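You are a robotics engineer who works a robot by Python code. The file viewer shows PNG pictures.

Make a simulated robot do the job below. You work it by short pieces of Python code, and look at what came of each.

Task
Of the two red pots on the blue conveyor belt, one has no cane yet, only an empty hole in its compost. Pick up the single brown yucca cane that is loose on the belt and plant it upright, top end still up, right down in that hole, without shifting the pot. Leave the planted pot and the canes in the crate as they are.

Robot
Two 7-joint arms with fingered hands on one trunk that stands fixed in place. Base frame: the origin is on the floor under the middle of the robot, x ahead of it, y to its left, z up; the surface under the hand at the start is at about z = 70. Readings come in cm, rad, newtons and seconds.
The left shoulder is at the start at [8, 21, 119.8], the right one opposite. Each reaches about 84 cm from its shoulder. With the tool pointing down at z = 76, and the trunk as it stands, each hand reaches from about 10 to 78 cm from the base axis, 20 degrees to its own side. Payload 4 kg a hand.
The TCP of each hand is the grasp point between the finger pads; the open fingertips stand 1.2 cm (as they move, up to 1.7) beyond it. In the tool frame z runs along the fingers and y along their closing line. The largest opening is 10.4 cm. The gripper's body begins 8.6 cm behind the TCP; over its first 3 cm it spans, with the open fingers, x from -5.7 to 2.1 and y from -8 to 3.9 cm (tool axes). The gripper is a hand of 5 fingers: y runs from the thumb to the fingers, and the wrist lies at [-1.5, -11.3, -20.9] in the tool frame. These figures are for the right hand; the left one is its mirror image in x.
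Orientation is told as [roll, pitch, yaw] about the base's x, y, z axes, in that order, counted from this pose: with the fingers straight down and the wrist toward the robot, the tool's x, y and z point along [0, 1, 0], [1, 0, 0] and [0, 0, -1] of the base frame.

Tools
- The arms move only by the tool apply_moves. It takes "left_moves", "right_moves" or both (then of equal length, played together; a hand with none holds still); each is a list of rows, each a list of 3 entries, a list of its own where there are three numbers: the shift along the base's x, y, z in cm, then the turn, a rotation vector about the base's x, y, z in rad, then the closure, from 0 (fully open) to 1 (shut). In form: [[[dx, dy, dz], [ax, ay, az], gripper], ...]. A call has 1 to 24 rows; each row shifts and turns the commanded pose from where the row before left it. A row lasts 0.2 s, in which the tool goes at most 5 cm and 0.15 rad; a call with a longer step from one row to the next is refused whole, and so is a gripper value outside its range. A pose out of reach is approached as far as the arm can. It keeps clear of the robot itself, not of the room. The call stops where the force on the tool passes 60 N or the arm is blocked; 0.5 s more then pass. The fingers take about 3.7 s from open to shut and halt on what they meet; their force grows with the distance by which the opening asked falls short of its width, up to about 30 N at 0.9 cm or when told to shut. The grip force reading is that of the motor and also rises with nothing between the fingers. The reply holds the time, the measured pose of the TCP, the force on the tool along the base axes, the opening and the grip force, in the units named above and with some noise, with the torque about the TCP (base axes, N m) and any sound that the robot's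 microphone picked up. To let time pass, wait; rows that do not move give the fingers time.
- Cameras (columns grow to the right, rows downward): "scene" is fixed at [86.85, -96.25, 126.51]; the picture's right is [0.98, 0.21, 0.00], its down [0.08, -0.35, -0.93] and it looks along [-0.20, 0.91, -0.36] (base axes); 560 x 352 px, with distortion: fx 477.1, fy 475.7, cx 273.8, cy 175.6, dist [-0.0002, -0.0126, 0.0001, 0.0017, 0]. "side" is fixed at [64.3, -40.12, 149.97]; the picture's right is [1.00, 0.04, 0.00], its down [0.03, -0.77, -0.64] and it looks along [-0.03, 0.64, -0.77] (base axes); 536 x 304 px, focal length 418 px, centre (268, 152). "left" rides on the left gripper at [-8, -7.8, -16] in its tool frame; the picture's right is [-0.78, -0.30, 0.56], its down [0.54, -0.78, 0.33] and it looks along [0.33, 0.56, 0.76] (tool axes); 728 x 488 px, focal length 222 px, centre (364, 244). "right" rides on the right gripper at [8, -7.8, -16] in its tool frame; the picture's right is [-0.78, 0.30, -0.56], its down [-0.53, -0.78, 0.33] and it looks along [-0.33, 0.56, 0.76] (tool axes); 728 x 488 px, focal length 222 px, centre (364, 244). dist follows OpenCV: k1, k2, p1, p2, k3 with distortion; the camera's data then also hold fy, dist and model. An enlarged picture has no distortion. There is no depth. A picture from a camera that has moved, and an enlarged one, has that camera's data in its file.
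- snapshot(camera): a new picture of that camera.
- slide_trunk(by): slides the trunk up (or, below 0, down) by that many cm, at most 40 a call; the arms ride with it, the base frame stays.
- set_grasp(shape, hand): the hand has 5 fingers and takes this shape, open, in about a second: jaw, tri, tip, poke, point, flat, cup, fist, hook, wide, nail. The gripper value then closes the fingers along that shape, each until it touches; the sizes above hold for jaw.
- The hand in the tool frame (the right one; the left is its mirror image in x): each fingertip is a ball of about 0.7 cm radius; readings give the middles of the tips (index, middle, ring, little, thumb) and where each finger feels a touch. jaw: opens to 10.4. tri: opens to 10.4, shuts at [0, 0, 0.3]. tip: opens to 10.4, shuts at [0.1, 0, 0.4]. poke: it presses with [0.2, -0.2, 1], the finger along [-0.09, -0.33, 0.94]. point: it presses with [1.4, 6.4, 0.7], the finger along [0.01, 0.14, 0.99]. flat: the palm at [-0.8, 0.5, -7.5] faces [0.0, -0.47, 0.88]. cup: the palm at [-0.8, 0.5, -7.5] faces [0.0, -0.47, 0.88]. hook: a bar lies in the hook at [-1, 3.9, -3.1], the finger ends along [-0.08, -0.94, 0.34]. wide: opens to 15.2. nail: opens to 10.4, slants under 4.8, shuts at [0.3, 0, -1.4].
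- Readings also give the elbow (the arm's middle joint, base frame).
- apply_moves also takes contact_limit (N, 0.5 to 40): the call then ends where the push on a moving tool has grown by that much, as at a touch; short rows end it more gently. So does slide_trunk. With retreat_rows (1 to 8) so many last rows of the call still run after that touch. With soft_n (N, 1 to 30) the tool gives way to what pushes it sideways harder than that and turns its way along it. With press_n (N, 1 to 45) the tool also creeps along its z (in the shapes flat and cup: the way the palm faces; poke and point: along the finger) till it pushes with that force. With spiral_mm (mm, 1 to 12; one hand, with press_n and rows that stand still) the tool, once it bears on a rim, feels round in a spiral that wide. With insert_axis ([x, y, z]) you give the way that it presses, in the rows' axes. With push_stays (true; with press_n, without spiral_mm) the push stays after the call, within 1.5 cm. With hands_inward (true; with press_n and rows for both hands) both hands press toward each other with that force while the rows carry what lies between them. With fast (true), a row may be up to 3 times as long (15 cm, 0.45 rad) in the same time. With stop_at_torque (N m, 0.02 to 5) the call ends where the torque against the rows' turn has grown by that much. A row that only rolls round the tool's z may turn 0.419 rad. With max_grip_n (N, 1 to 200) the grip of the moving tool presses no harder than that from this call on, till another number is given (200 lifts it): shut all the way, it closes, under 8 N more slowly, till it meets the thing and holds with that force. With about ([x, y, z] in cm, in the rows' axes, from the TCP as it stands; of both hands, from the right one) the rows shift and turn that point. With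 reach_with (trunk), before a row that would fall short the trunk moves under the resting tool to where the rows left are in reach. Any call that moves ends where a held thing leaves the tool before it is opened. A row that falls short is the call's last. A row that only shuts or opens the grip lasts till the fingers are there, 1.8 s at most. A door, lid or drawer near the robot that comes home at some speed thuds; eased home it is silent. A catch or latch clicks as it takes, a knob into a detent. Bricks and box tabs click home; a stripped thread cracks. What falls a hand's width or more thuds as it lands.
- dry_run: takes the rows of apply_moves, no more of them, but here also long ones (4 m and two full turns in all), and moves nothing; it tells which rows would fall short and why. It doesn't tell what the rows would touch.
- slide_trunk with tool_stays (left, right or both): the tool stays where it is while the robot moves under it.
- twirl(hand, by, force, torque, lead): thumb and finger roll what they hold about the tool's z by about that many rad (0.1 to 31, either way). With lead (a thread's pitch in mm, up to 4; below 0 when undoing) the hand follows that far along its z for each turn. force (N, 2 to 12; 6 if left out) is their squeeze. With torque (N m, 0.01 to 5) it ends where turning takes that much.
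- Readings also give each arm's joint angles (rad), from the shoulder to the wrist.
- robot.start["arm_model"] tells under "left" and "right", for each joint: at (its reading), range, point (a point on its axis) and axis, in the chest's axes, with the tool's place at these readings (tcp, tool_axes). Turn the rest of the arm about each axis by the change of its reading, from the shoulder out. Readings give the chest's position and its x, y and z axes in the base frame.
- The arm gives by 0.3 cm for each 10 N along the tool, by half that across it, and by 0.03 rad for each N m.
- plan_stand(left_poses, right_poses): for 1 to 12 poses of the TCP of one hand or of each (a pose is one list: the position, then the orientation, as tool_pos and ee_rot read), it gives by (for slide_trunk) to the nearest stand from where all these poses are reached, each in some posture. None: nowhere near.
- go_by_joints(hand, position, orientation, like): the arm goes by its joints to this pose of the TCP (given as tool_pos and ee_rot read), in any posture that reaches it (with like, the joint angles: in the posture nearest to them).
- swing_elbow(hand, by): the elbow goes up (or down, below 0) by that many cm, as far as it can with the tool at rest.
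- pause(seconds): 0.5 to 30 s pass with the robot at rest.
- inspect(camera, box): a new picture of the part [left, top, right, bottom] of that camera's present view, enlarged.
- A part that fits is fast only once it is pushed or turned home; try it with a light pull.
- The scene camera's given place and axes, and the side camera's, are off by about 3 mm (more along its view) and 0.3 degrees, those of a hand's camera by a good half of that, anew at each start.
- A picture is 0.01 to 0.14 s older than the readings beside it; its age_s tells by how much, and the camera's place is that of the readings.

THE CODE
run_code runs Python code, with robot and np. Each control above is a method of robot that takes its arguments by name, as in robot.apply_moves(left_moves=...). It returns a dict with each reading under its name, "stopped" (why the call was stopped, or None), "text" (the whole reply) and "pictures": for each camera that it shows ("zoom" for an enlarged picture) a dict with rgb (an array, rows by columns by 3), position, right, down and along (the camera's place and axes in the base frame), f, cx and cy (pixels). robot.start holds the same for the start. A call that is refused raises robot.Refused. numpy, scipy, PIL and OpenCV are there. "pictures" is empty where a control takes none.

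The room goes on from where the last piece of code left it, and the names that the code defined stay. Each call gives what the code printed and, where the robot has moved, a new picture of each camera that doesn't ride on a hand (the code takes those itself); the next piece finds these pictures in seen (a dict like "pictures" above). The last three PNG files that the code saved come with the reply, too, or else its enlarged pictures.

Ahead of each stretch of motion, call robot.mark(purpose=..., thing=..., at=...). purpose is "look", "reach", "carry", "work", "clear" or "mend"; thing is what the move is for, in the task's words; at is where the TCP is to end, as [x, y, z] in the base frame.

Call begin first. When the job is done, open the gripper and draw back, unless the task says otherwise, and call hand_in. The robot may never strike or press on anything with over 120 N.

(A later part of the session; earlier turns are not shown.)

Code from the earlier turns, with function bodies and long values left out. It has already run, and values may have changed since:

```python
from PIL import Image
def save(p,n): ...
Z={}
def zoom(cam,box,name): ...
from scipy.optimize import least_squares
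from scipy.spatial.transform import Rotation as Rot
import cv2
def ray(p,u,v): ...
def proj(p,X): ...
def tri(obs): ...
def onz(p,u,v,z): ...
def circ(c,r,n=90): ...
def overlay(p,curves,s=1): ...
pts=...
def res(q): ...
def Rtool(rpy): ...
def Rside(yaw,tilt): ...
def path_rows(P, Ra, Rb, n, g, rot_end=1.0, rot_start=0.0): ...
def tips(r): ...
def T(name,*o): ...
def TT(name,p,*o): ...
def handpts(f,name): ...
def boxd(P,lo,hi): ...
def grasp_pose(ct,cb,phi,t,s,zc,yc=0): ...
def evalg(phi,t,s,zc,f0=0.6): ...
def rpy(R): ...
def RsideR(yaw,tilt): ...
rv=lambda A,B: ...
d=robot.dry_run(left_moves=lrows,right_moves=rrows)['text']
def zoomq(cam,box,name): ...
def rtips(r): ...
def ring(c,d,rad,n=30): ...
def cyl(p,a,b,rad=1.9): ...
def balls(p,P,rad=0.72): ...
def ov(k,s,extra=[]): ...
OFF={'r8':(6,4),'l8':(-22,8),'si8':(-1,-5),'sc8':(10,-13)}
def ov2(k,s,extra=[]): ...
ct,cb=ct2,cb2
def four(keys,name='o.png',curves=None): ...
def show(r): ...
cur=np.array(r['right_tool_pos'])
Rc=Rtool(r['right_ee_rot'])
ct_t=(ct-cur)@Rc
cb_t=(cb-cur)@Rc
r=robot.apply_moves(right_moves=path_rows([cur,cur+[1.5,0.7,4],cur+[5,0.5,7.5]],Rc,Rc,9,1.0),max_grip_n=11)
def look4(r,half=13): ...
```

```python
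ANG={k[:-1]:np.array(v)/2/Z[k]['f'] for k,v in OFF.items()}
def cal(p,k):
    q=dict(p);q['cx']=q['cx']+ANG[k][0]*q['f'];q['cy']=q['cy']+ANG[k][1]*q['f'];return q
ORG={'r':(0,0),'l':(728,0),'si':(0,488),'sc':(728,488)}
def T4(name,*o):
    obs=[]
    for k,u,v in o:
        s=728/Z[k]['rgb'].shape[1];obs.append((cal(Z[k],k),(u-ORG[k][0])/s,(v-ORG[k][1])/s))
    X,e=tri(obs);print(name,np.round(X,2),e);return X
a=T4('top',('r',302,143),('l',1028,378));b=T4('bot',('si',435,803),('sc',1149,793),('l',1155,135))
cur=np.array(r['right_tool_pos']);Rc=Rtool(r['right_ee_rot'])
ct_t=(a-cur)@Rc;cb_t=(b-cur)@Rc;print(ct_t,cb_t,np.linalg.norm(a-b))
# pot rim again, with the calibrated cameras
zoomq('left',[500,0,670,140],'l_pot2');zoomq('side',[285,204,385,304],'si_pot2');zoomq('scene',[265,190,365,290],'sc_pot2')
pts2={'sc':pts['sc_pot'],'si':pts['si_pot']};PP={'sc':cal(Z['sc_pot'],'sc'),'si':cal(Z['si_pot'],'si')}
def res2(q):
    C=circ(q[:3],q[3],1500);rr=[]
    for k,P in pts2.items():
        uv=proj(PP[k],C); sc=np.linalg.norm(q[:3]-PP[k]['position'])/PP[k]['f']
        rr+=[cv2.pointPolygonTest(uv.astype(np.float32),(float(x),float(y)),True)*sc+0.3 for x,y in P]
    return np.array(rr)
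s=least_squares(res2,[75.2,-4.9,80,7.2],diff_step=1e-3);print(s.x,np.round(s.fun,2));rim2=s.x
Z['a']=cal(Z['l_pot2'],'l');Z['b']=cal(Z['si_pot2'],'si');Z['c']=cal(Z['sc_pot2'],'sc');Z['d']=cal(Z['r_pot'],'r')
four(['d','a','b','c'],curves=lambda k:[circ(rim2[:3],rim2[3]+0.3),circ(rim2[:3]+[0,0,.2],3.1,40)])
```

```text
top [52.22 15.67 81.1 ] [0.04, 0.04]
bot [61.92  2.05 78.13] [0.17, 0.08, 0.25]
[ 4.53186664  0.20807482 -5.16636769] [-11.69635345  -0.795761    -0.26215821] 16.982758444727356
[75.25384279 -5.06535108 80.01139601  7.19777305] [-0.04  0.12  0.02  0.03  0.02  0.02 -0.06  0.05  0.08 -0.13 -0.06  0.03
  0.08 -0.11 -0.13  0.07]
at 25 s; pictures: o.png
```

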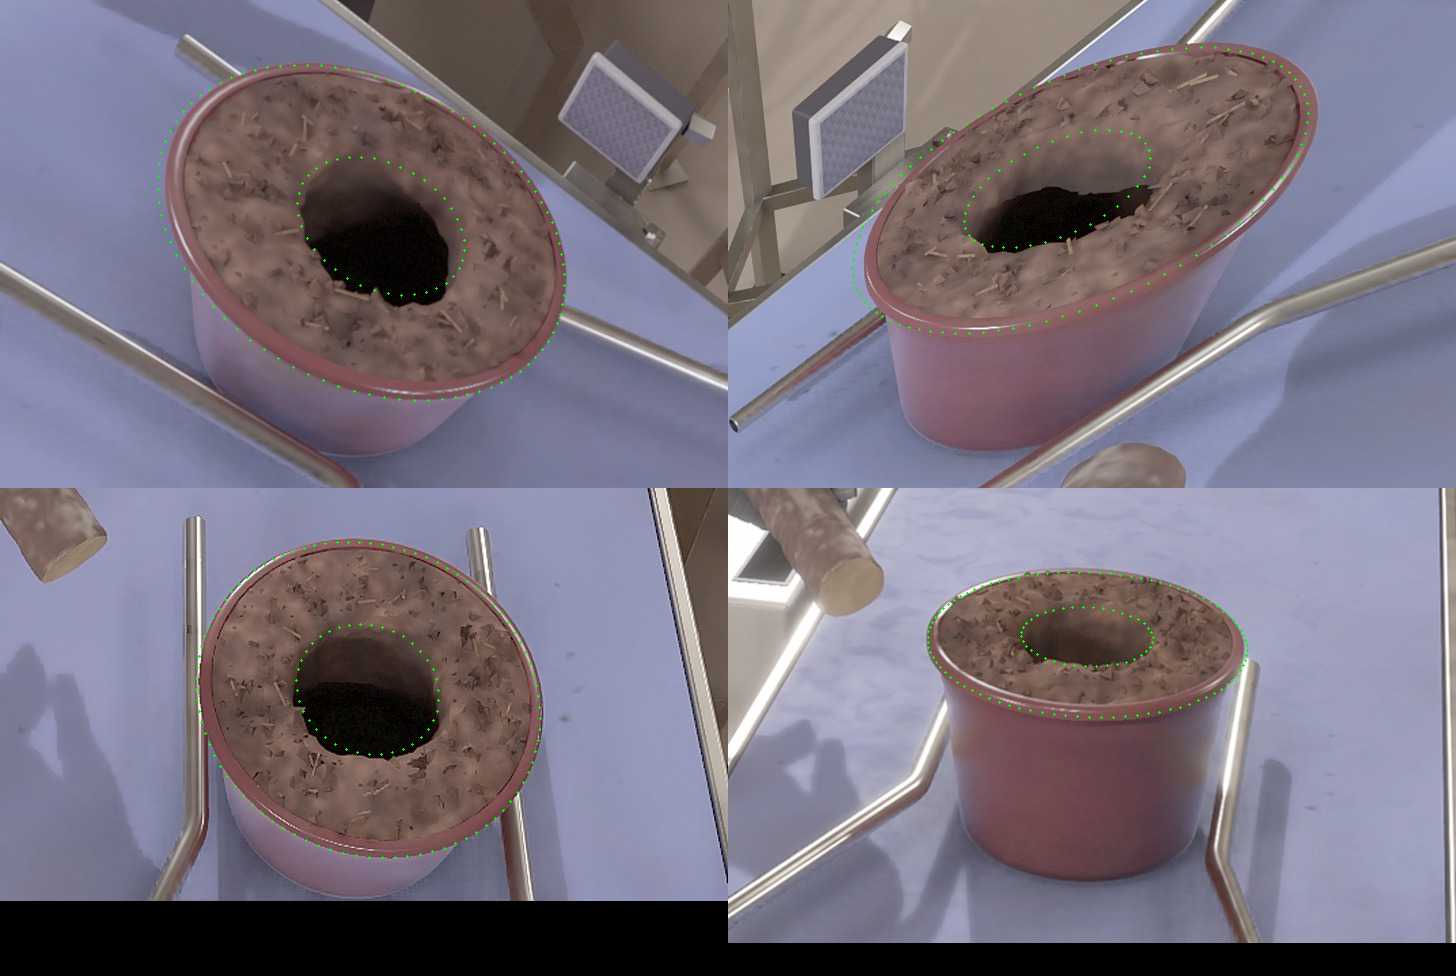

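```python
hole=np.array([75.2,-5.2,80.2])
def upright(yaw):
    u=(ct_t-cb_t)/np.linalg.norm(ct_t-cb_t);f=np.array([0,0,1.])-u*u[2];f/=np.linalg.norm(f)
    A=np.stack([f,np.cross(u,f),u],1);a=np.radians(yaw);F=np.array([np.cos(a),np.sin(a),0]);U=np.array([0,0,1.])
    return np.stack([F,np.cross(U,F),U],1)@A.T
Rp=upright(50);pa=hole+[0,0,2.5]-Rp@cb_t
rows=path_rows([cur,cur+[6,-2,13],pa+[-6,7,3],pa],Rc,Rp,18,1.0)
p,R=cur.copy(),Rc.copy()
for row in rows:
    p=p+row[0];R=Rot.from_rotvec(row[1]).as_matrix()@R;bb=p+R@cb_t
    print(np.round(bb,1),round(np.linalg.norm(bb[:2]-hole[:2]),1),np.round(p+R@[-1.5,-11.3,-20.9],1),round(np.linalg.norm(row[1]),3))
    assert np.linalg.norm(bb[:2]-hole[:2])>11.5 or bb[2]>82.5
d=robot.dry_run(right_moves=rows+[[[0,0,-12],[0,0,0],1]])['text'];print(d);assert 'every row' in d
robot.mark(purpose='carry',thing='yucca cane',at=(pa-[0,0,10.5]).tolist())
r=robot.apply_moves(right_moves=rows);show(r)
print(look4(r))
```

```text
[62.1  1.9 78.4] 14.9 [38.2  1.9 86.8] 0.031
[62.5  1.6 78.9] 14.4 [38.7  1.6 87.7] 0.062
[63.1  1.1 79.7] 13.7 [39.6  1.1 89.2] 0.094
[63.7  0.7 80.5] 12.9 [40.5  0.6 90.5] 0.094
[64.3  0.3 81.2] 12.2 [41.4  0.  91.8] 0.094
[65.  -0.1 81.8] 11.4 [42.4 -0.6 93.1] 0.094
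Traceback (most recent call last):
  File "code26", line 13, in <module>
    assert np.linalg.norm(bb[:2]-hole[:2])>11.5 or bb[2]>82.5
           ^^^^^^^^^^^^^^^^^^^^^^^^^^^^^^^^^^^^^^^^^^^^^^^^^^
AssertionError
at 25 s; pictures: none, as the robot has not moved
```

```python
rows=path_rows([cur,cur+[5,-1.5,14.5],pa+[-6,7,3],pa],Rc,Rp,18,1.0)
p,R=cur.copy(),Rc.copy();cl=[]
for row in rows:
    p=p+row[0];R=Rot.from_rotvec(row[1]).as_matrix()@R;E=ring(p+R@cb_t,R@(ct_t-cb_t),1.9)
    cl.append(np.hypot(np.maximum(0,np.linalg.norm(E[:,:2]-hole[:2],axis=1)-7.5),np.maximum(0,E[:,2]-80.4)).min())
print(np.round(cl,1));assert min(cl)>2
d=robot.dry_run(right_moves=rows+[[[0,0,-12],[0,0,0],1]])['text'];print(d);assert 'every row' in d
robot.mark(purpose='carry',thing='yucca cane',at=(pa-[0,0,10.5]).tolist())
r=robot.apply_moves(right_moves=rows);show(r)
print(look4(r))
```

```text
[6.6 6.2 5.5 4.9 4.4 4.  3.7 3.5 3.4 3.3 3.4 3.5 3.6 3.5 3.3 2.9 2.5 2.3]
every row is in reach
right fingertips at the last pose, as now bent (base frame): [[78.2, -2.5, 82.6], [77.7, -2.6, 80.9], [77.6, -3.5, 79.4], [77.8, -5.7, 78.5], [76.7, -1.5, 82.0]]
stopped: None
t: 29.1
right_tool_pos: [77.4, -2.23, 93.8]
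right_ee_rot: [1.281, -0.063, -0.682]
right_wrist_force: [-1.1, -0.9, -1.3]
right_wrist_torque: [0.06, -0.06, 0.01]
right_grip_width: 0.95
right_grip_force: 11.2
right_shape: jaw
right_fingertips: [[0.6, 0.72, 0.13], [-1.01, 0.34, 0.34], [-2.71, 0.59, -0.13], [-4.28, 2.2, -1.23], [0.04, -1.14, 0.09]]
right_touch: [[0.87, 2.15, -3.85], -, [-3.08, 1.64, -1.69], -, [-0.04, -1.89, -3.0]]
right_joint angles: [-0.367, 0.77, 0.314, 1.0, 0.082, -0.375, 1.038]
right_elbow: [25.92, -13.58, 91.03]
right joints allow a turn about the tool's z of: [1.92, -0.349]
(array([74.97229092, -4.96810647, 99.62077891]), array([75.06245267, -4.96095376, 82.63826131]))
at 29 s; pictures: scene, side, o.png
```

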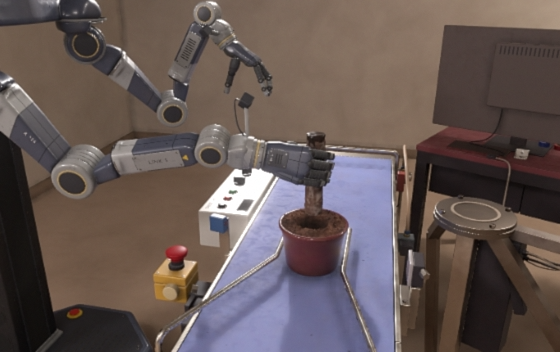

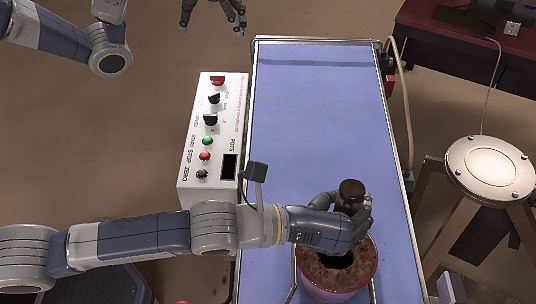

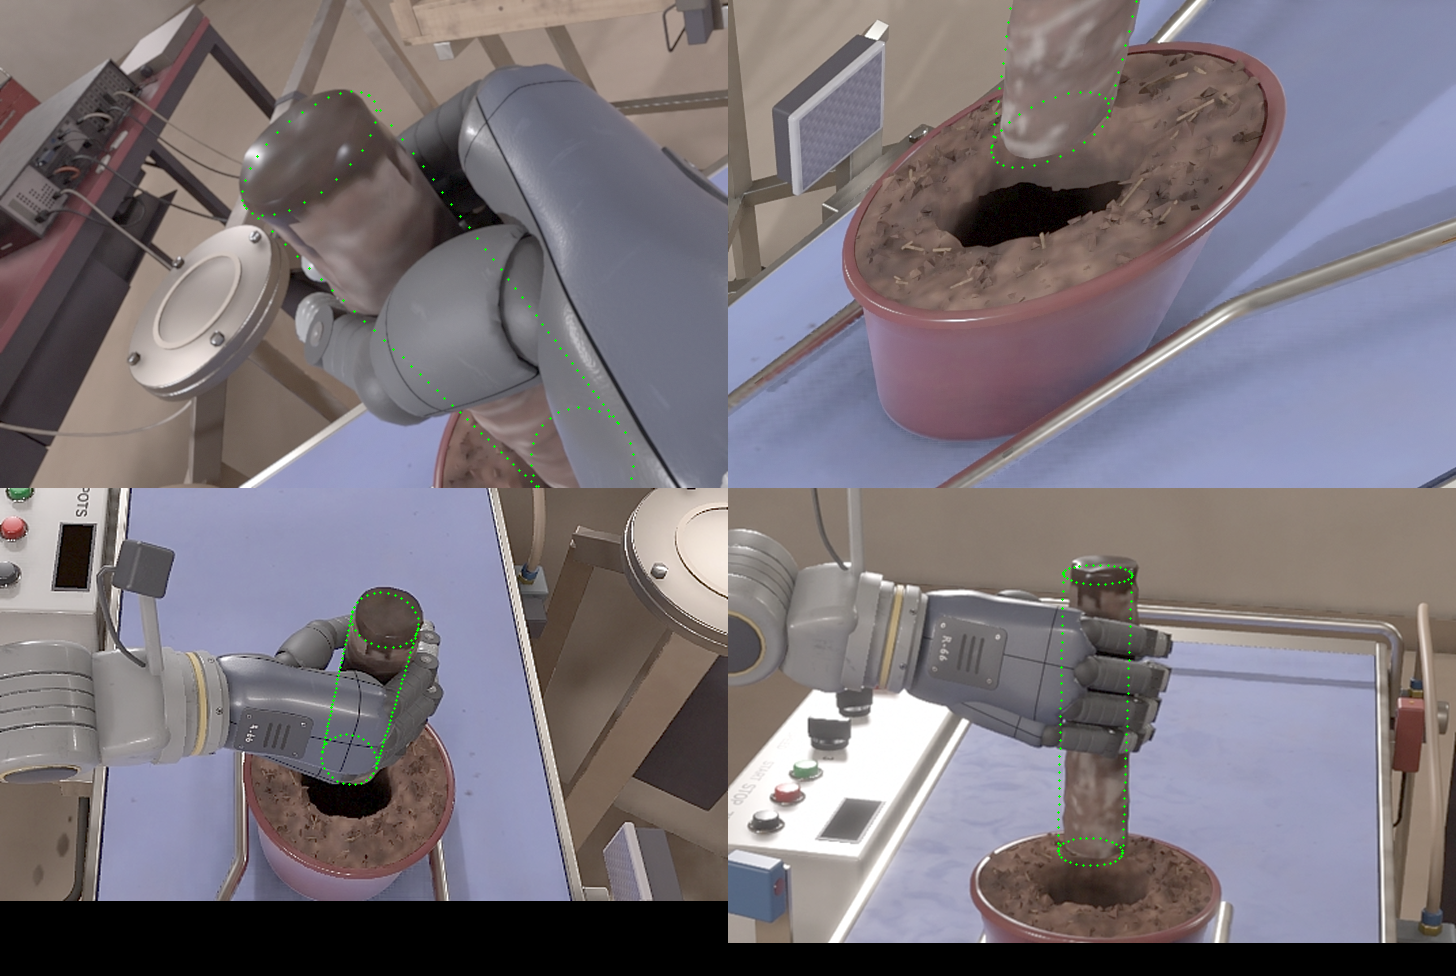

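```python
a=T4('top',('r',303,144),('si',386,612),('sc',1105,565));b=T4('bot',('l',1053,128),('sc',1094,848))
cur=np.array(r['right_tool_pos']);Rc=Rtool(r['right_ee_rot'])
print(rtips(r))
bm=(b+cur+Rc@cb_t)/2
dxy=hole[:2]-bm[:2];dz=rtips(r)[:,2].min()-0.75-80.7;print(dxy,dz)
assert np.linalg.norm(dxy)<0.7
rows=[[[dxy[0]/2,dxy[1]/2,-0.6],[0,0,0],1.0]]*2+[[[0,0,-(dz-1.2)/16],[0,0,0],1.0]]*16
r=robot.apply_moves(right_moves=rows,contact_limit=4);show(r)
print(look4(r))
```

```text
top [75.1  -4.87 99.82] [0.09, 0.12, 0.06]
bot [74.97 -5.44 82.58] [0.14, 0.14]
[[78.11815392 -2.43179037 94.38209587]
 [77.73893138 -2.45727447 92.7584762 ]
 [77.41556027 -3.40064711 91.28237349]
 [77.7738502  -5.6273476  90.19589605]
 [76.5777124  -1.43650116 93.74081642]]
[ 0.18357964 -0.00173633] 8.745896050411531
stopped: None
t: 33.2
right_tool_pos: [77.5, -2.5, 85.28]
right_ee_rot: [1.279, -0.064, -0.683]
right_wrist_force: [-1.2, 0.3, -1.9]
right_wrist_torque: [0.05, -0.02, 0.03]
right_grip_width: 0.96
right_grip_force: 11.7
right_shape: jaw
right_fingertips: [[0.6, 0.72, 0.13], [-1.01, 0.34, 0.34], [-2.71, 0.59, -0.13], [-4.28, 2.2, -1.23], [0.09, -1.09, 0.07]]
right_touch: [[0.91, 2.11, -3.96], -, [-3.14, 1.63, -1.69], -, [0.02, -1.91, -3.05]]
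right_joint angles: [-0.26, 0.724, 0.131, 0.763, 0.298, -0.108, 0.951]
right_elbow: [25.74, -16.05, 90.19]
right joints allow a turn about the tool's z of: [1.745, 0.0]
(array([75.07202675, -5.22267574, 91.10790256]), array([75.15397428, -5.2526352 , 74.12536825]))
at 33 s; pictures: scene, side, o.png
```

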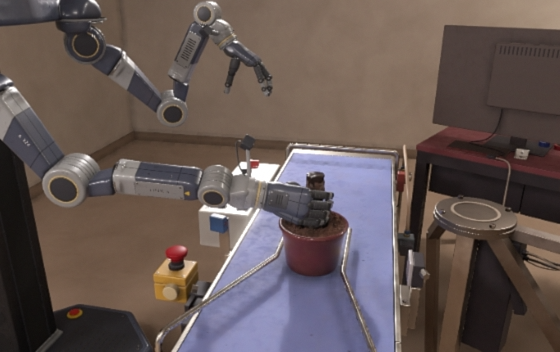

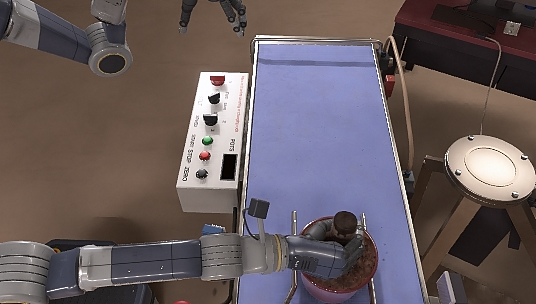

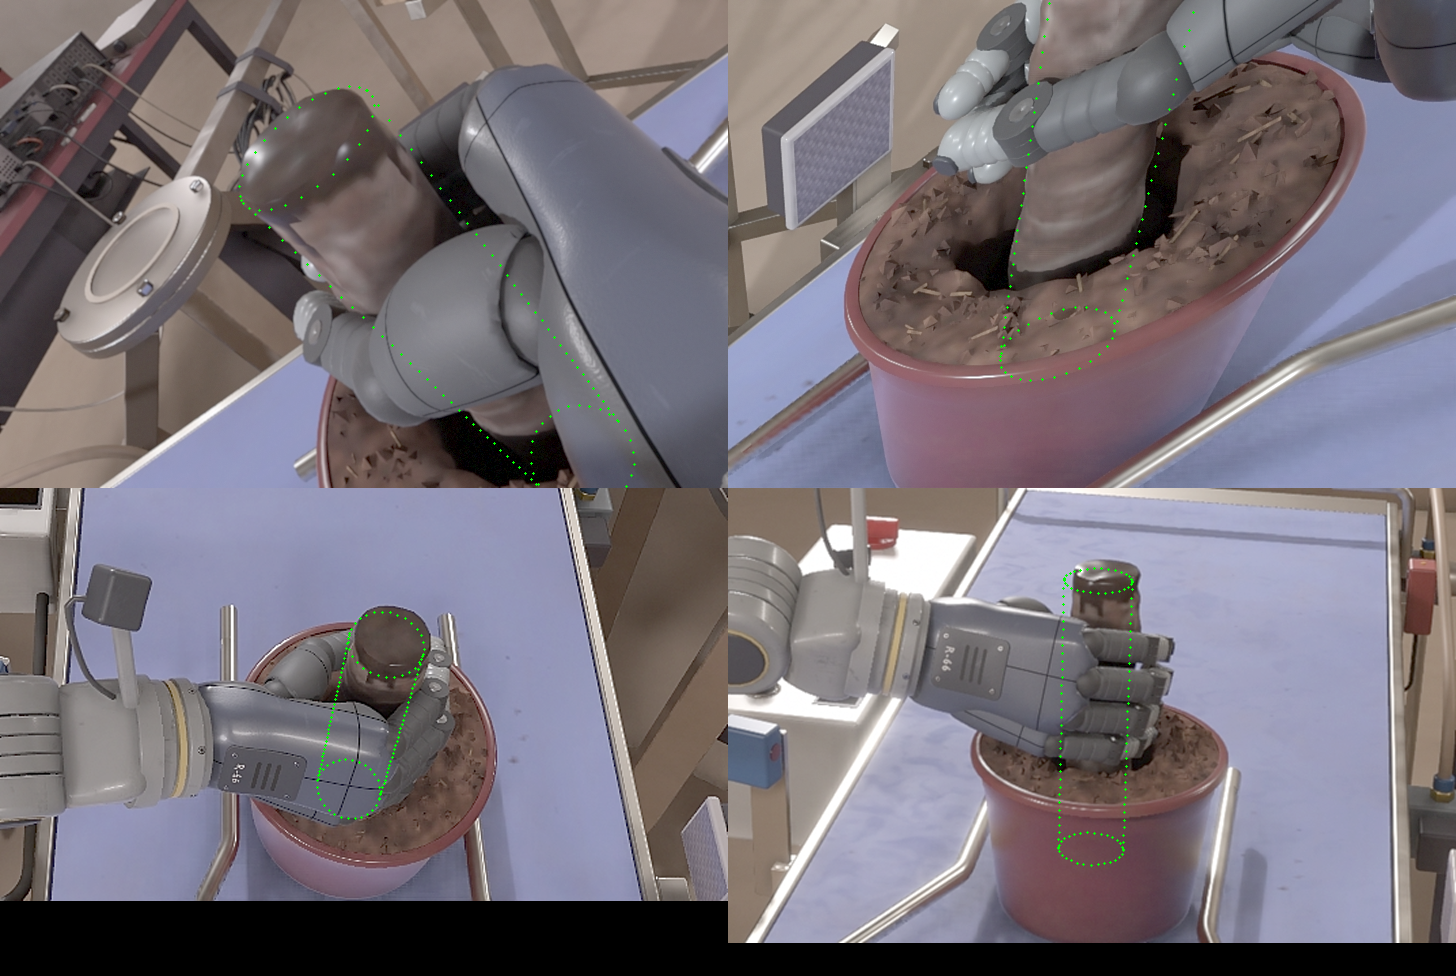

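```python
robot.mark(purpose='carry',thing='yucca cane',at=[77.5,-2.5,84.7])
r=robot.apply_moves(right_moves=[[[0,0,-0.16],[0,0,0],1.0]]*3,contact_limit=3,max_grip_n=4);show(r)
r=robot.apply_moves(right_moves=[[[0,0,0],[0,0,0],1.0]]*4,max_grip_n=1);show(r)
print(look4(r))
```

```text
stopped: None
t: 34.3
right_tool_pos: [77.64, -2.4, 84.96]
right_ee_rot: [1.279, -0.066, -0.685]
right_wrist_force: [0.2, 0.9, 1.6]
right_wrist_torque: [-0.02, 0.05, 0.01]
right_grip_width: 0.62
right_grip_force: 4.0
right_shape: jaw
right_fingertips: [[0.58, 0.61, 0.23], [-1.01, 0.34, 0.34], [-2.71, 0.65, -0.01], [-4.23, 2.07, -1.17], [0.13, -1.13, 0.27]]
right_touch: [[0.97, 1.91, -4.91], -, -, -, [0.08, -2.05, -3.91]]
right_joint angles: [-0.253, 0.73, 0.117, 0.738, 0.307, -0.093, 0.949]
right_elbow: [25.94, -16.27, 89.67]
right joints allow a turn about the tool's z of: [1.745, 0.0]
stopped: None
t: 35.5
right_tool_pos: [77.63, -2.4, 84.8]
right_ee_rot: [1.275, -0.062, -0.681]
right_wrist_force: [0.8, 0.0, 0.4]
right_mean force: [0.03, 0.24, 0.72]
right_wrist_torque: [-0.01, 0.0, 0.02]
right_grip_width: 0.76
right_grip_force: 1.3
right_shape: jaw
right_fingertips: [[0.55, 0.69, 0.26], [-1.01, 0.34, 0.34], [-2.7, 0.79, -0.04], [-4.21, 2.23, -1.23], [0.04, -1.34, 0.25]]
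right_joint angles: [-0.255, 0.73, 0.115, 0.738, 0.307, -0.093, 0.949]
right_elbow: [25.94, -16.27, 89.67]
right joints allow a turn about the tool's z of: [1.745, 0.0]
(array([75.23052475, -5.11616765, 90.64272345]), array([75.24344939, -5.17726509, 73.66007983]))
at 36 s; pictures: scene, side, o.png
```

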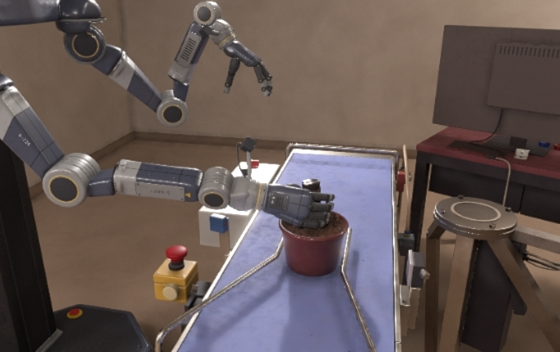

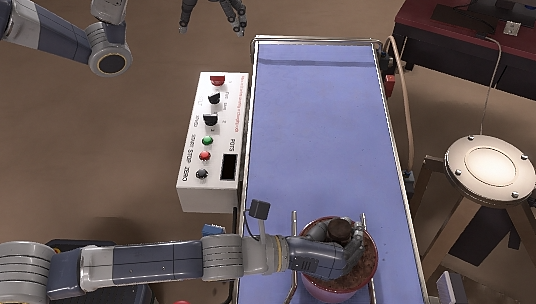

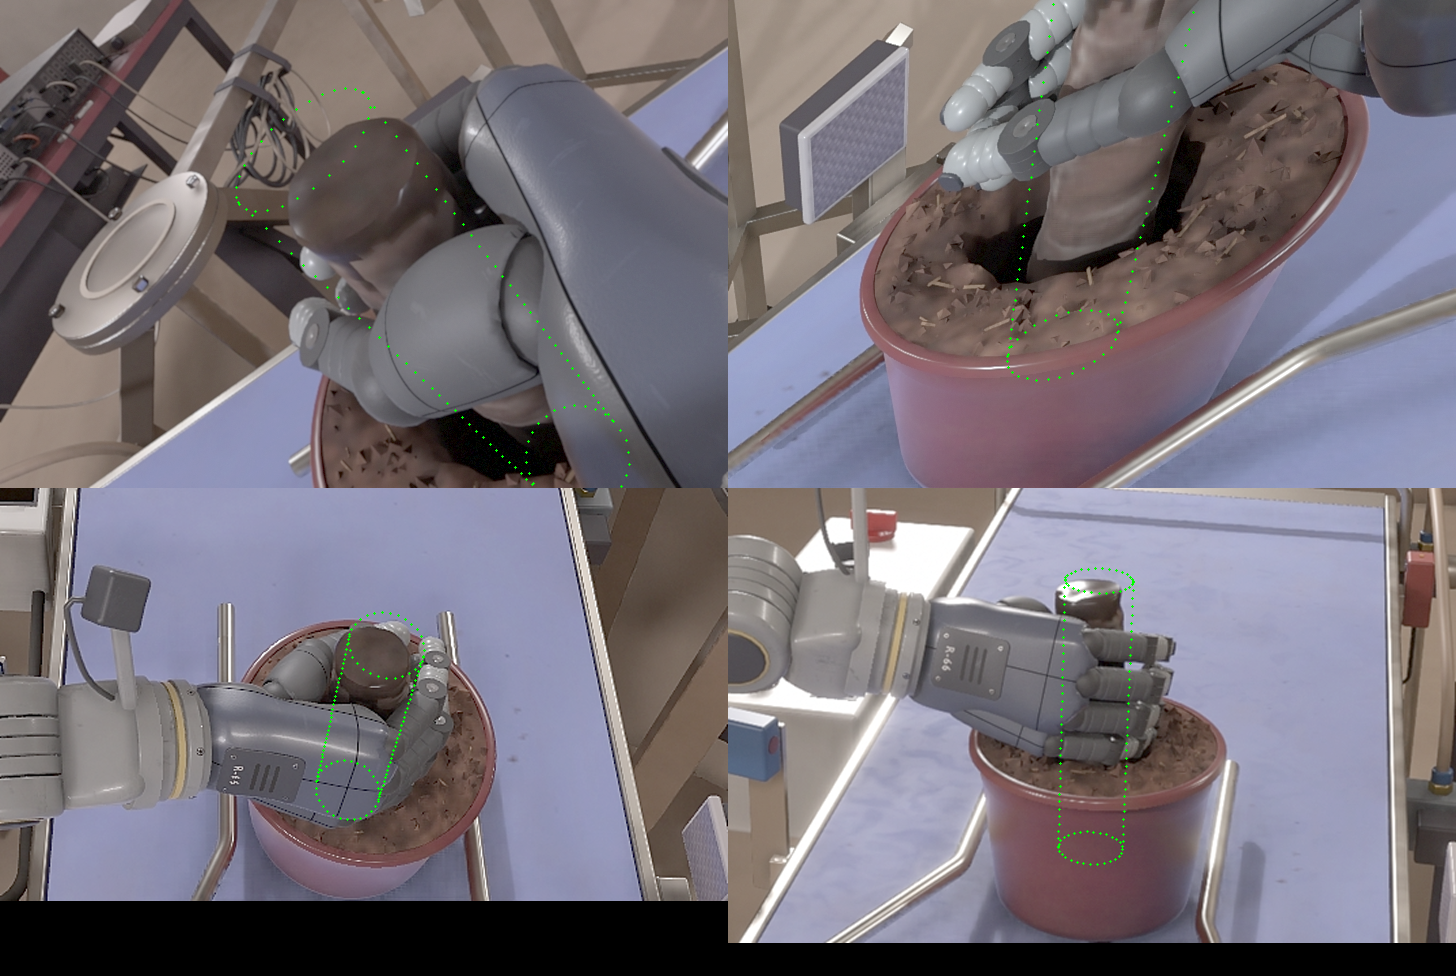

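```python
a=T4('top',('r',353,182),('si',372,657),('sc',1088,592))
robot.mark(purpose='clear',thing='planted yucca cane',at=[66,-16,95])
r=robot.apply_moves(right_moves=[[[0,0,0],[0,0,0],0.3]]);show(r)
print(look4(r))
```

```text
top [74.53 -5.53 89.64] [0.11, 0.15, 0.08]
stopped: None
t: 36.7
right_tool_pos: [77.62, -2.4, 84.84]
right_ee_rot: [1.278, -0.064, -0.683]
right_wrist_force: [0.2, -0.2, 0.4]
right_mean force: [0.23, -0.08, 0.15]
right_wrist_torque: [0.0, 0.0, -0.01]
right_grip_width: 7.36
right_grip_force: 0.0
right_shape: jaw
right_fingertips: [[0.58, 4.44, 0.44], [-1.14, 4.36, 0.4], [-2.63, 4.42, 0.05], [-4.22, 4.44, -1.37], [-0.06, -4.33, 0.34]]
right_joint angles: [-0.255, 0.73, 0.115, 0.738, 0.307, -0.093, 0.949]
right_elbow: [25.94, -16.27, 89.67]
right joints allow a turn about the tool's z of: [1.745, 0.0]
(array([75.1955245 , -5.11800781, 90.67153647]), array([75.26677357, -5.16111827, 73.68898221]))
at 37 s; pictures: scene, side, o.png
```

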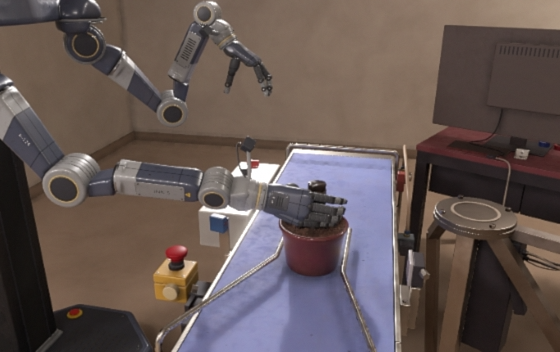

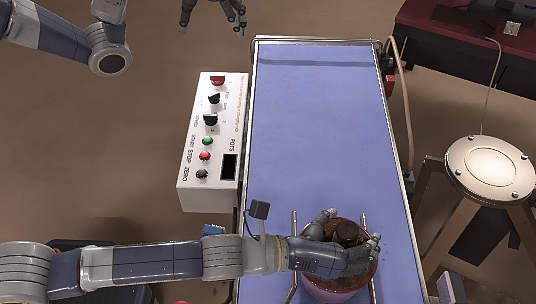

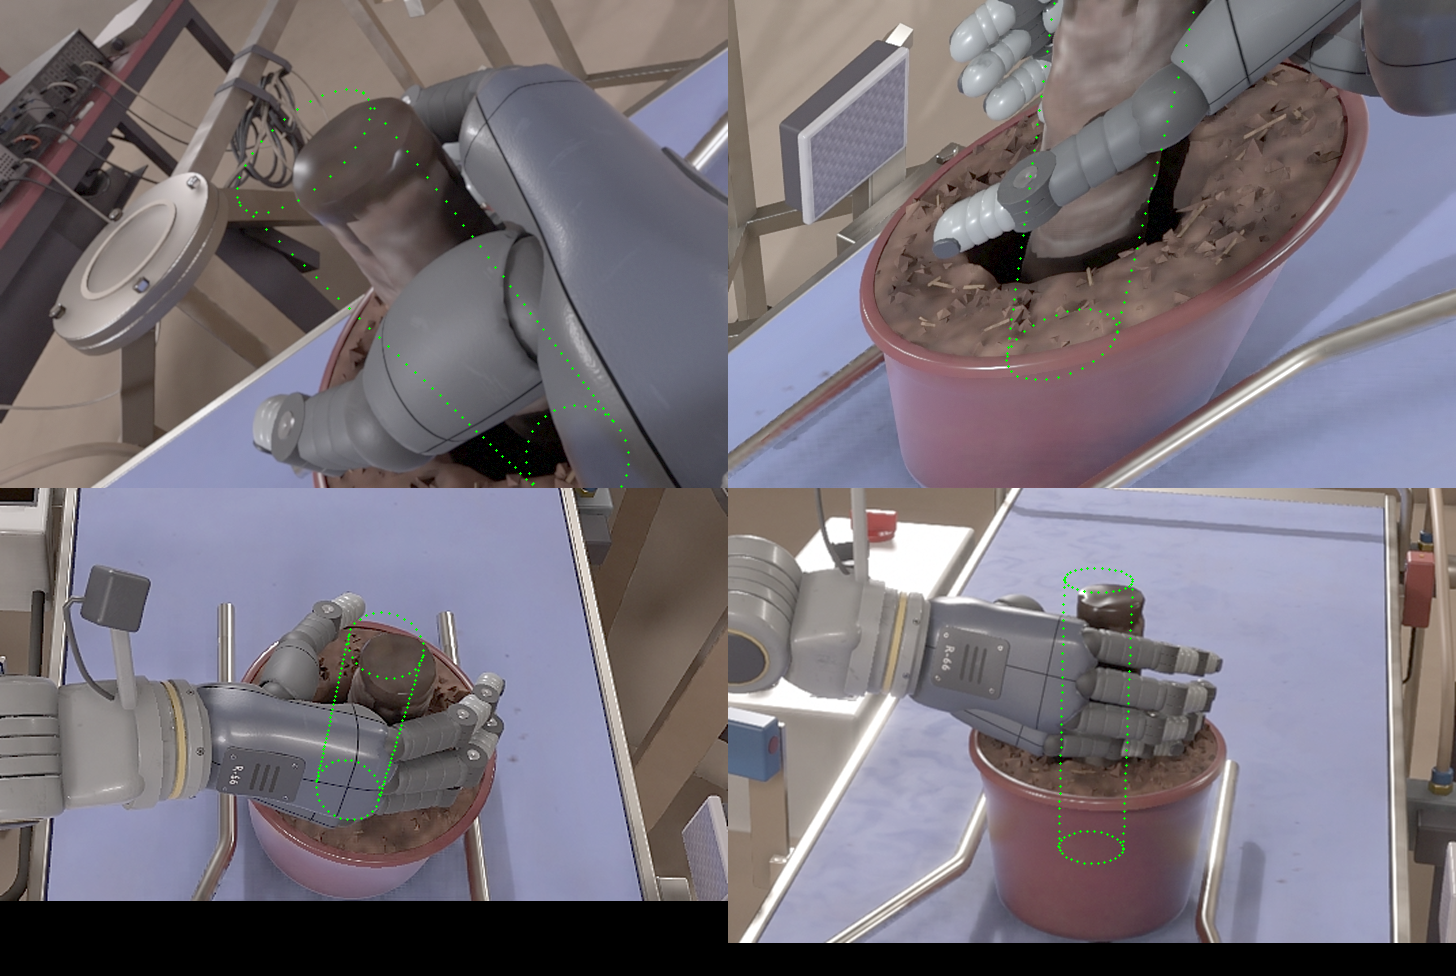

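```python
a=T4('top',('r',355,158),('si',394,661),('sc',1111,597))
zoomq('right',[250,180,490,420],'r');zoomq('left',[510,0,660,110],'l');zoomq('side',[300,195,390,285],'si');zoomq('scene',[280,170,360,250],'sc')
four(['r','l','si','sc'],curves=lambda k:[])
```

```text
top [75.75 -5.7  89.5 ] [0.19, 0.15, 0.04]
at 37 s; pictures: o.png
```

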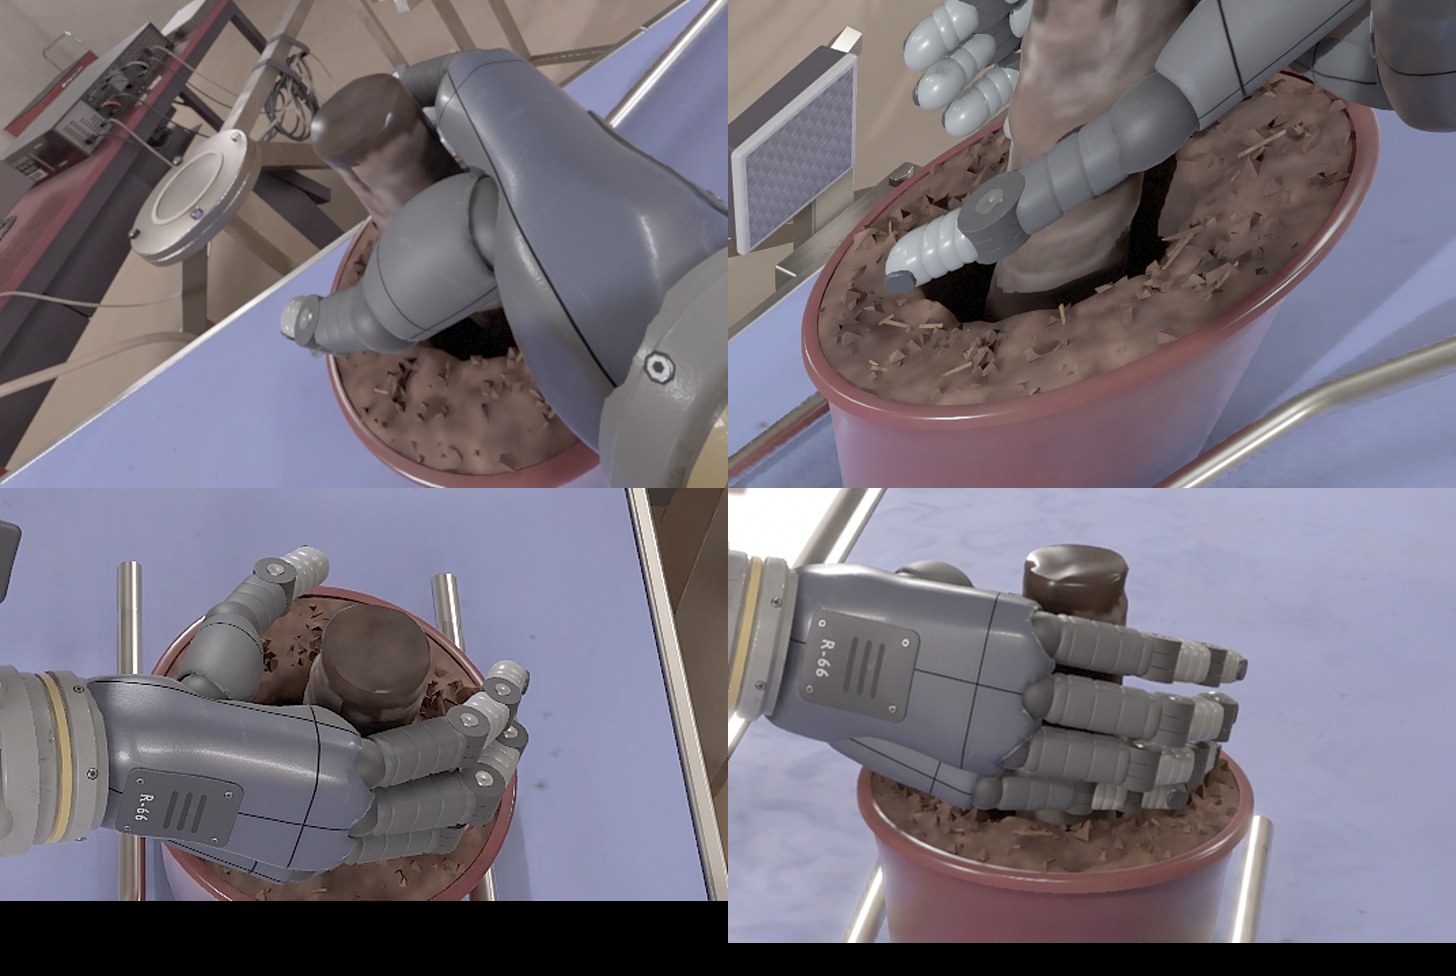

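```python
outs=[]
for k in ['si_pot','si_pot2','r_pot']:
    p=cal(Z[k],k.split('_')[0]);im=p['rgb'].astype(np.float32).mean(2)
    u,v=proj(p,hole);hw=int(4.2*p['f']/((hole-p['position'])@p['along']))
    c=cv2.GaussianBlur(im,(0,0),2.0)[int(v)-hw:int(v)+hw,int(u)-hw:int(u)+hw]
    print(k,np.percentile(c,[1,5,10,20,30]))
    lo,hi=np.percentile(c,[0.5,20]);g8=np.clip((c-lo)/(hi-lo+2)*255,0,255).astype(np.uint8)
    o=cv2.cvtColor(cv2.resize(g8,(480,480)),cv2.COLOR_GRAY2RGB)
    for uu,vv in (proj(p,circ([75.2,-5.2,72.5],2.8,40))-[int(u)-hw,int(v)-hw])*240/hw: cv2.circle(o,(int(uu),int(vv)),1,(0,255,0),-1)
    outs.append(o)
Image.fromarray(np.hstack(outs)).save('h.png')
a=T4('top',('r',358,112),('si',378,648),('sc',1076,560))
four(['r','l','si','sc'],curves=lambda k:[X+0 for X in cyl(Z[k],a,a-[0,0,17])])
```

```text
si_pot [ 0.47177144  0.66188642  0.8577371   3.42062821 11.69555893]
si_pot2 [ 0.47310418  0.6628397   0.86231061  3.53752346 11.73938046]
r_pot [ 0.2732438   0.40758027  0.51578702  3.60197949 17.96107693]
top [75.86 -5.89 89.68] [0.2, 0.18, 0.12]
at 37 s; pictures: h.png, o.png
```

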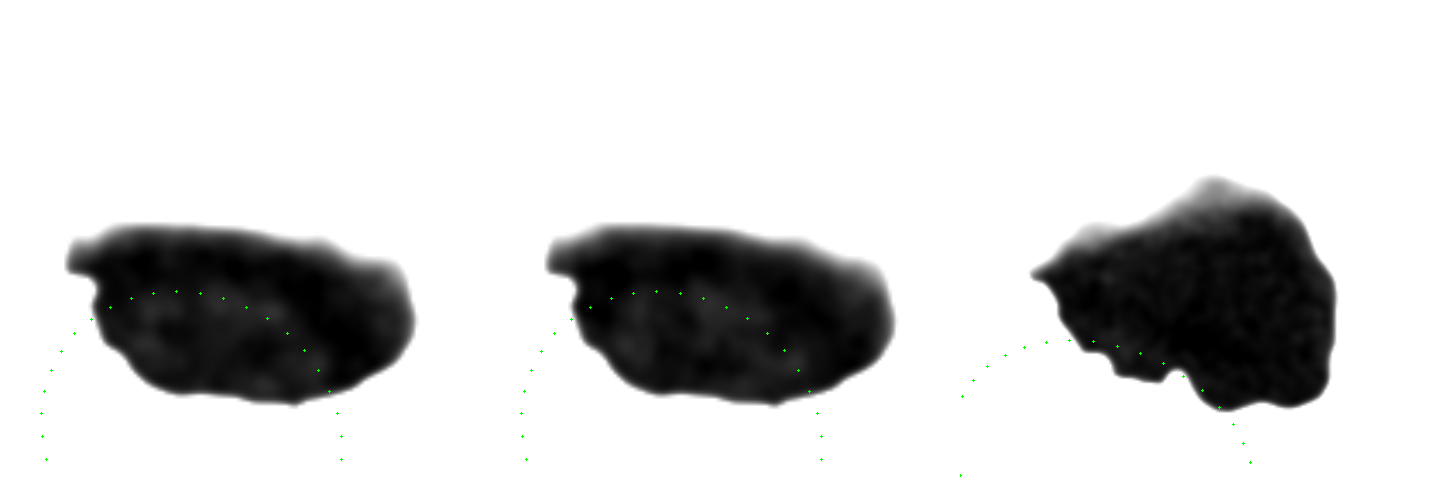

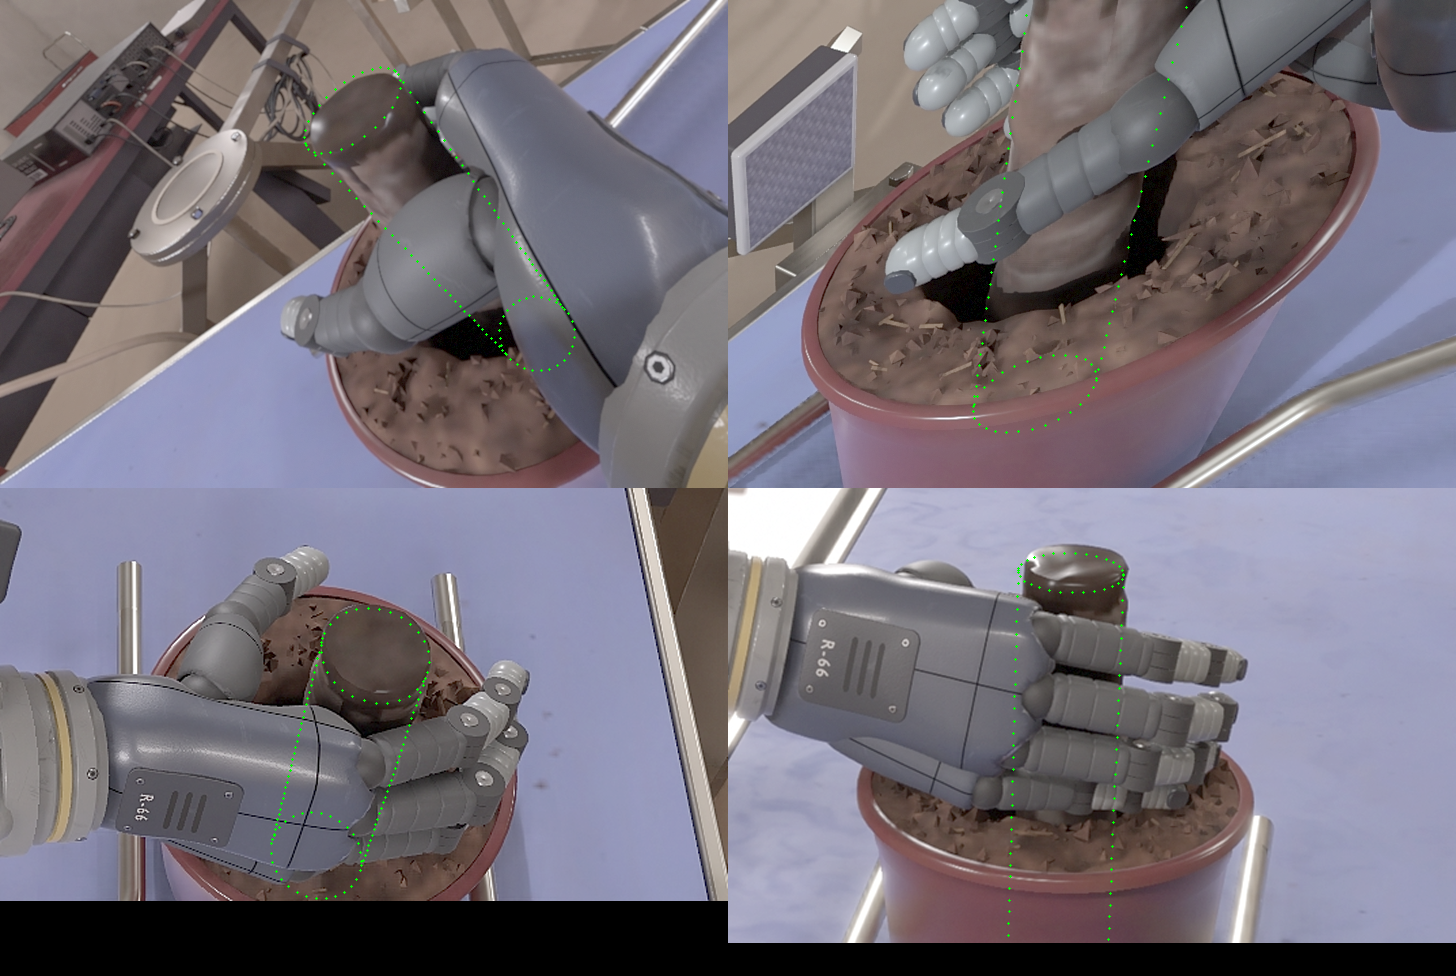

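```python
cur=np.array(r['right_tool_pos']);Rc=Rtool(r['right_ee_rot']);print((a-cur)@Rc)
end=cur-17*Rc[:,2]+0.5*Rc[:,1]+[0,0,6]
rows=path_rows([cur,cur-2.5*Rc[:,2]+1.5*Rc[:,1]+[0,0,1],cur-9*Rc[:,2]+1.0*Rc[:,1]+[0,0,2.5],end],Rc,Rc,12,np.maximum(0,np.linspace(0.24,-0.4,12)))
d=robot.dry_run(right_moves=rows)['text'];assert 'every row' in d,d
robot.mark(purpose='clear',thing='planted yucca cane',at=end.tolist())
r=robot.apply_moves(right_moves=rows);show(r)
zoomq('right',[250,230,490,420],'r');zoomq('left',[510,0,660,130],'l');zoomq('side',[285,200,395,304],'si');zoomq('scene',[260,170,370,285],'sc')
for k in ['r','l','si','sc']: Z[k+'_f']=cal(Z[k],k)
four(['r_f','l_f','si_f','sc_f'],curves=lambda k:cyl(Z[k],a,a-[0,0,9.5])+[circ(rim2[:3],rim2[3]+0.3)])
zoomq('side',[170,65,260,215],'panel')
before=Image.fromarray(robot.start['pictures']['side']['rgb'].astype(np.uint8)).crop((170,65,260,215)).resize((450,750),Image.BICUBIC)
after=Image.fromarray(robot.snapshot(camera='side')['pictures']['side']['rgb'].astype(np.uint8)).crop((170,65,260,215)).resize((450,750),Image.BICUBIC)
Image.fromarray(np.hstack([np.array(before),np.array(after)])).save('panel.png')
```

```text
[ 3.47491353  1.14181413 -5.03466821]
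stopped: None
t: 39.4
right_tool_pos: [67.35, -15.13, 95.77]
right_ee_rot: [1.278, -0.065, -0.684]
right_wrist_force: [0.8, -0.4, 0.7]
right_wrist_torque: [0.04, 0.04, -0.01]
right_grip_width: 10.28
right_grip_force: 0.1
right_shape: jaw
right_fingertips: [[0.57, 5.69, 0.32], [-1.04, 5.79, 0.4], [-2.68, 6.06, 0.02], [-4.28, 5.69, -1.91], [-0.05, -5.9, 0.28]]
right_joint angles: [0.012, 0.431, 0.082, 1.559, 0.461, -0.681, 0.878]
right_elbow: [18.85, -20.91, 85.85]
right joints allow a turn about the tool's z of: [2.967, -0.349]
at 39 s; pictures: scene, side, o.png, panel.png
```

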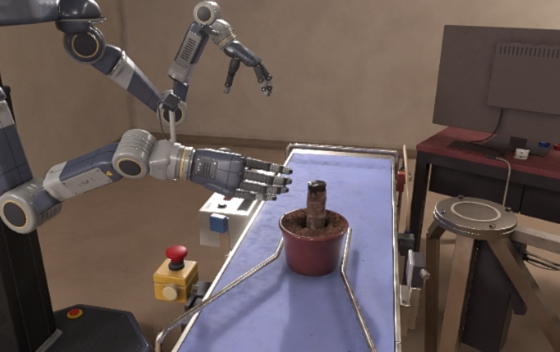

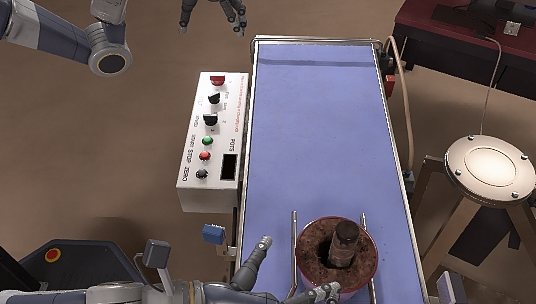

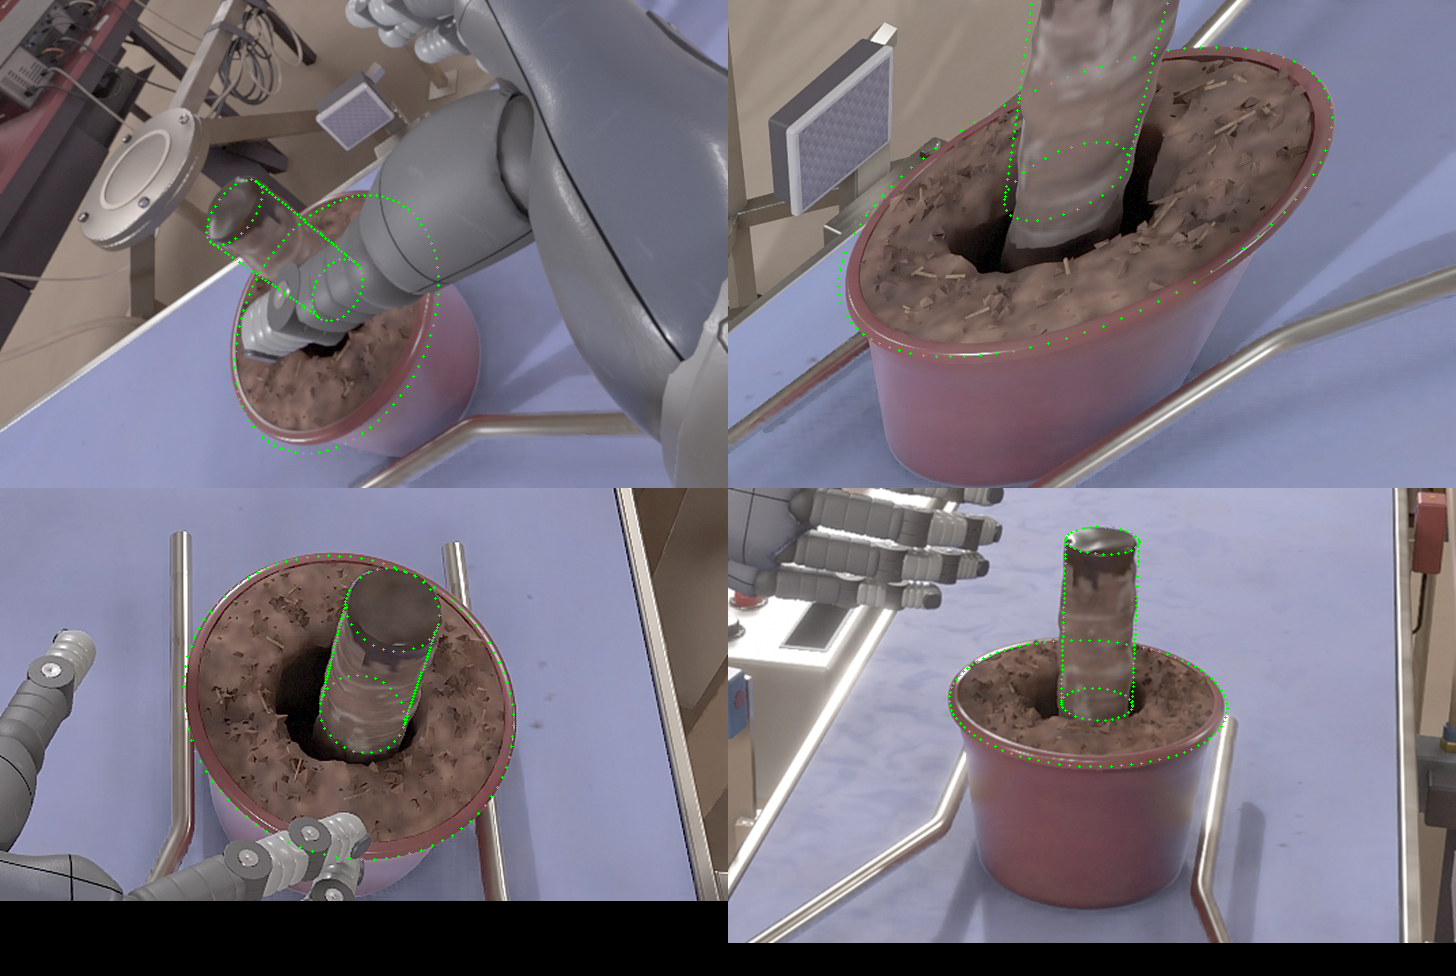

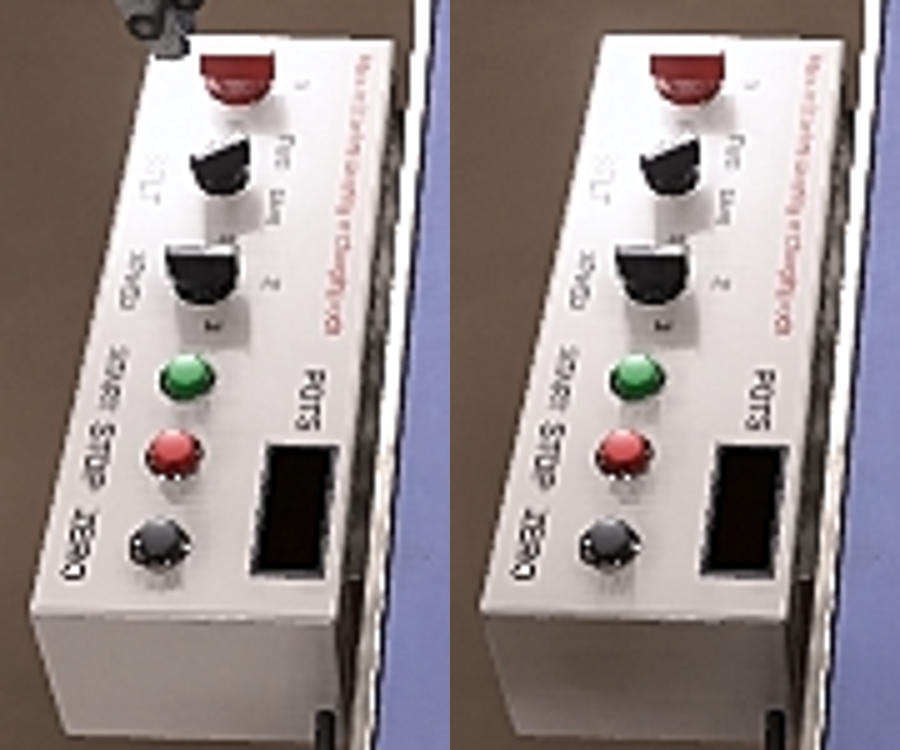

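Request:
hand_in()

```text
Handed in.
```

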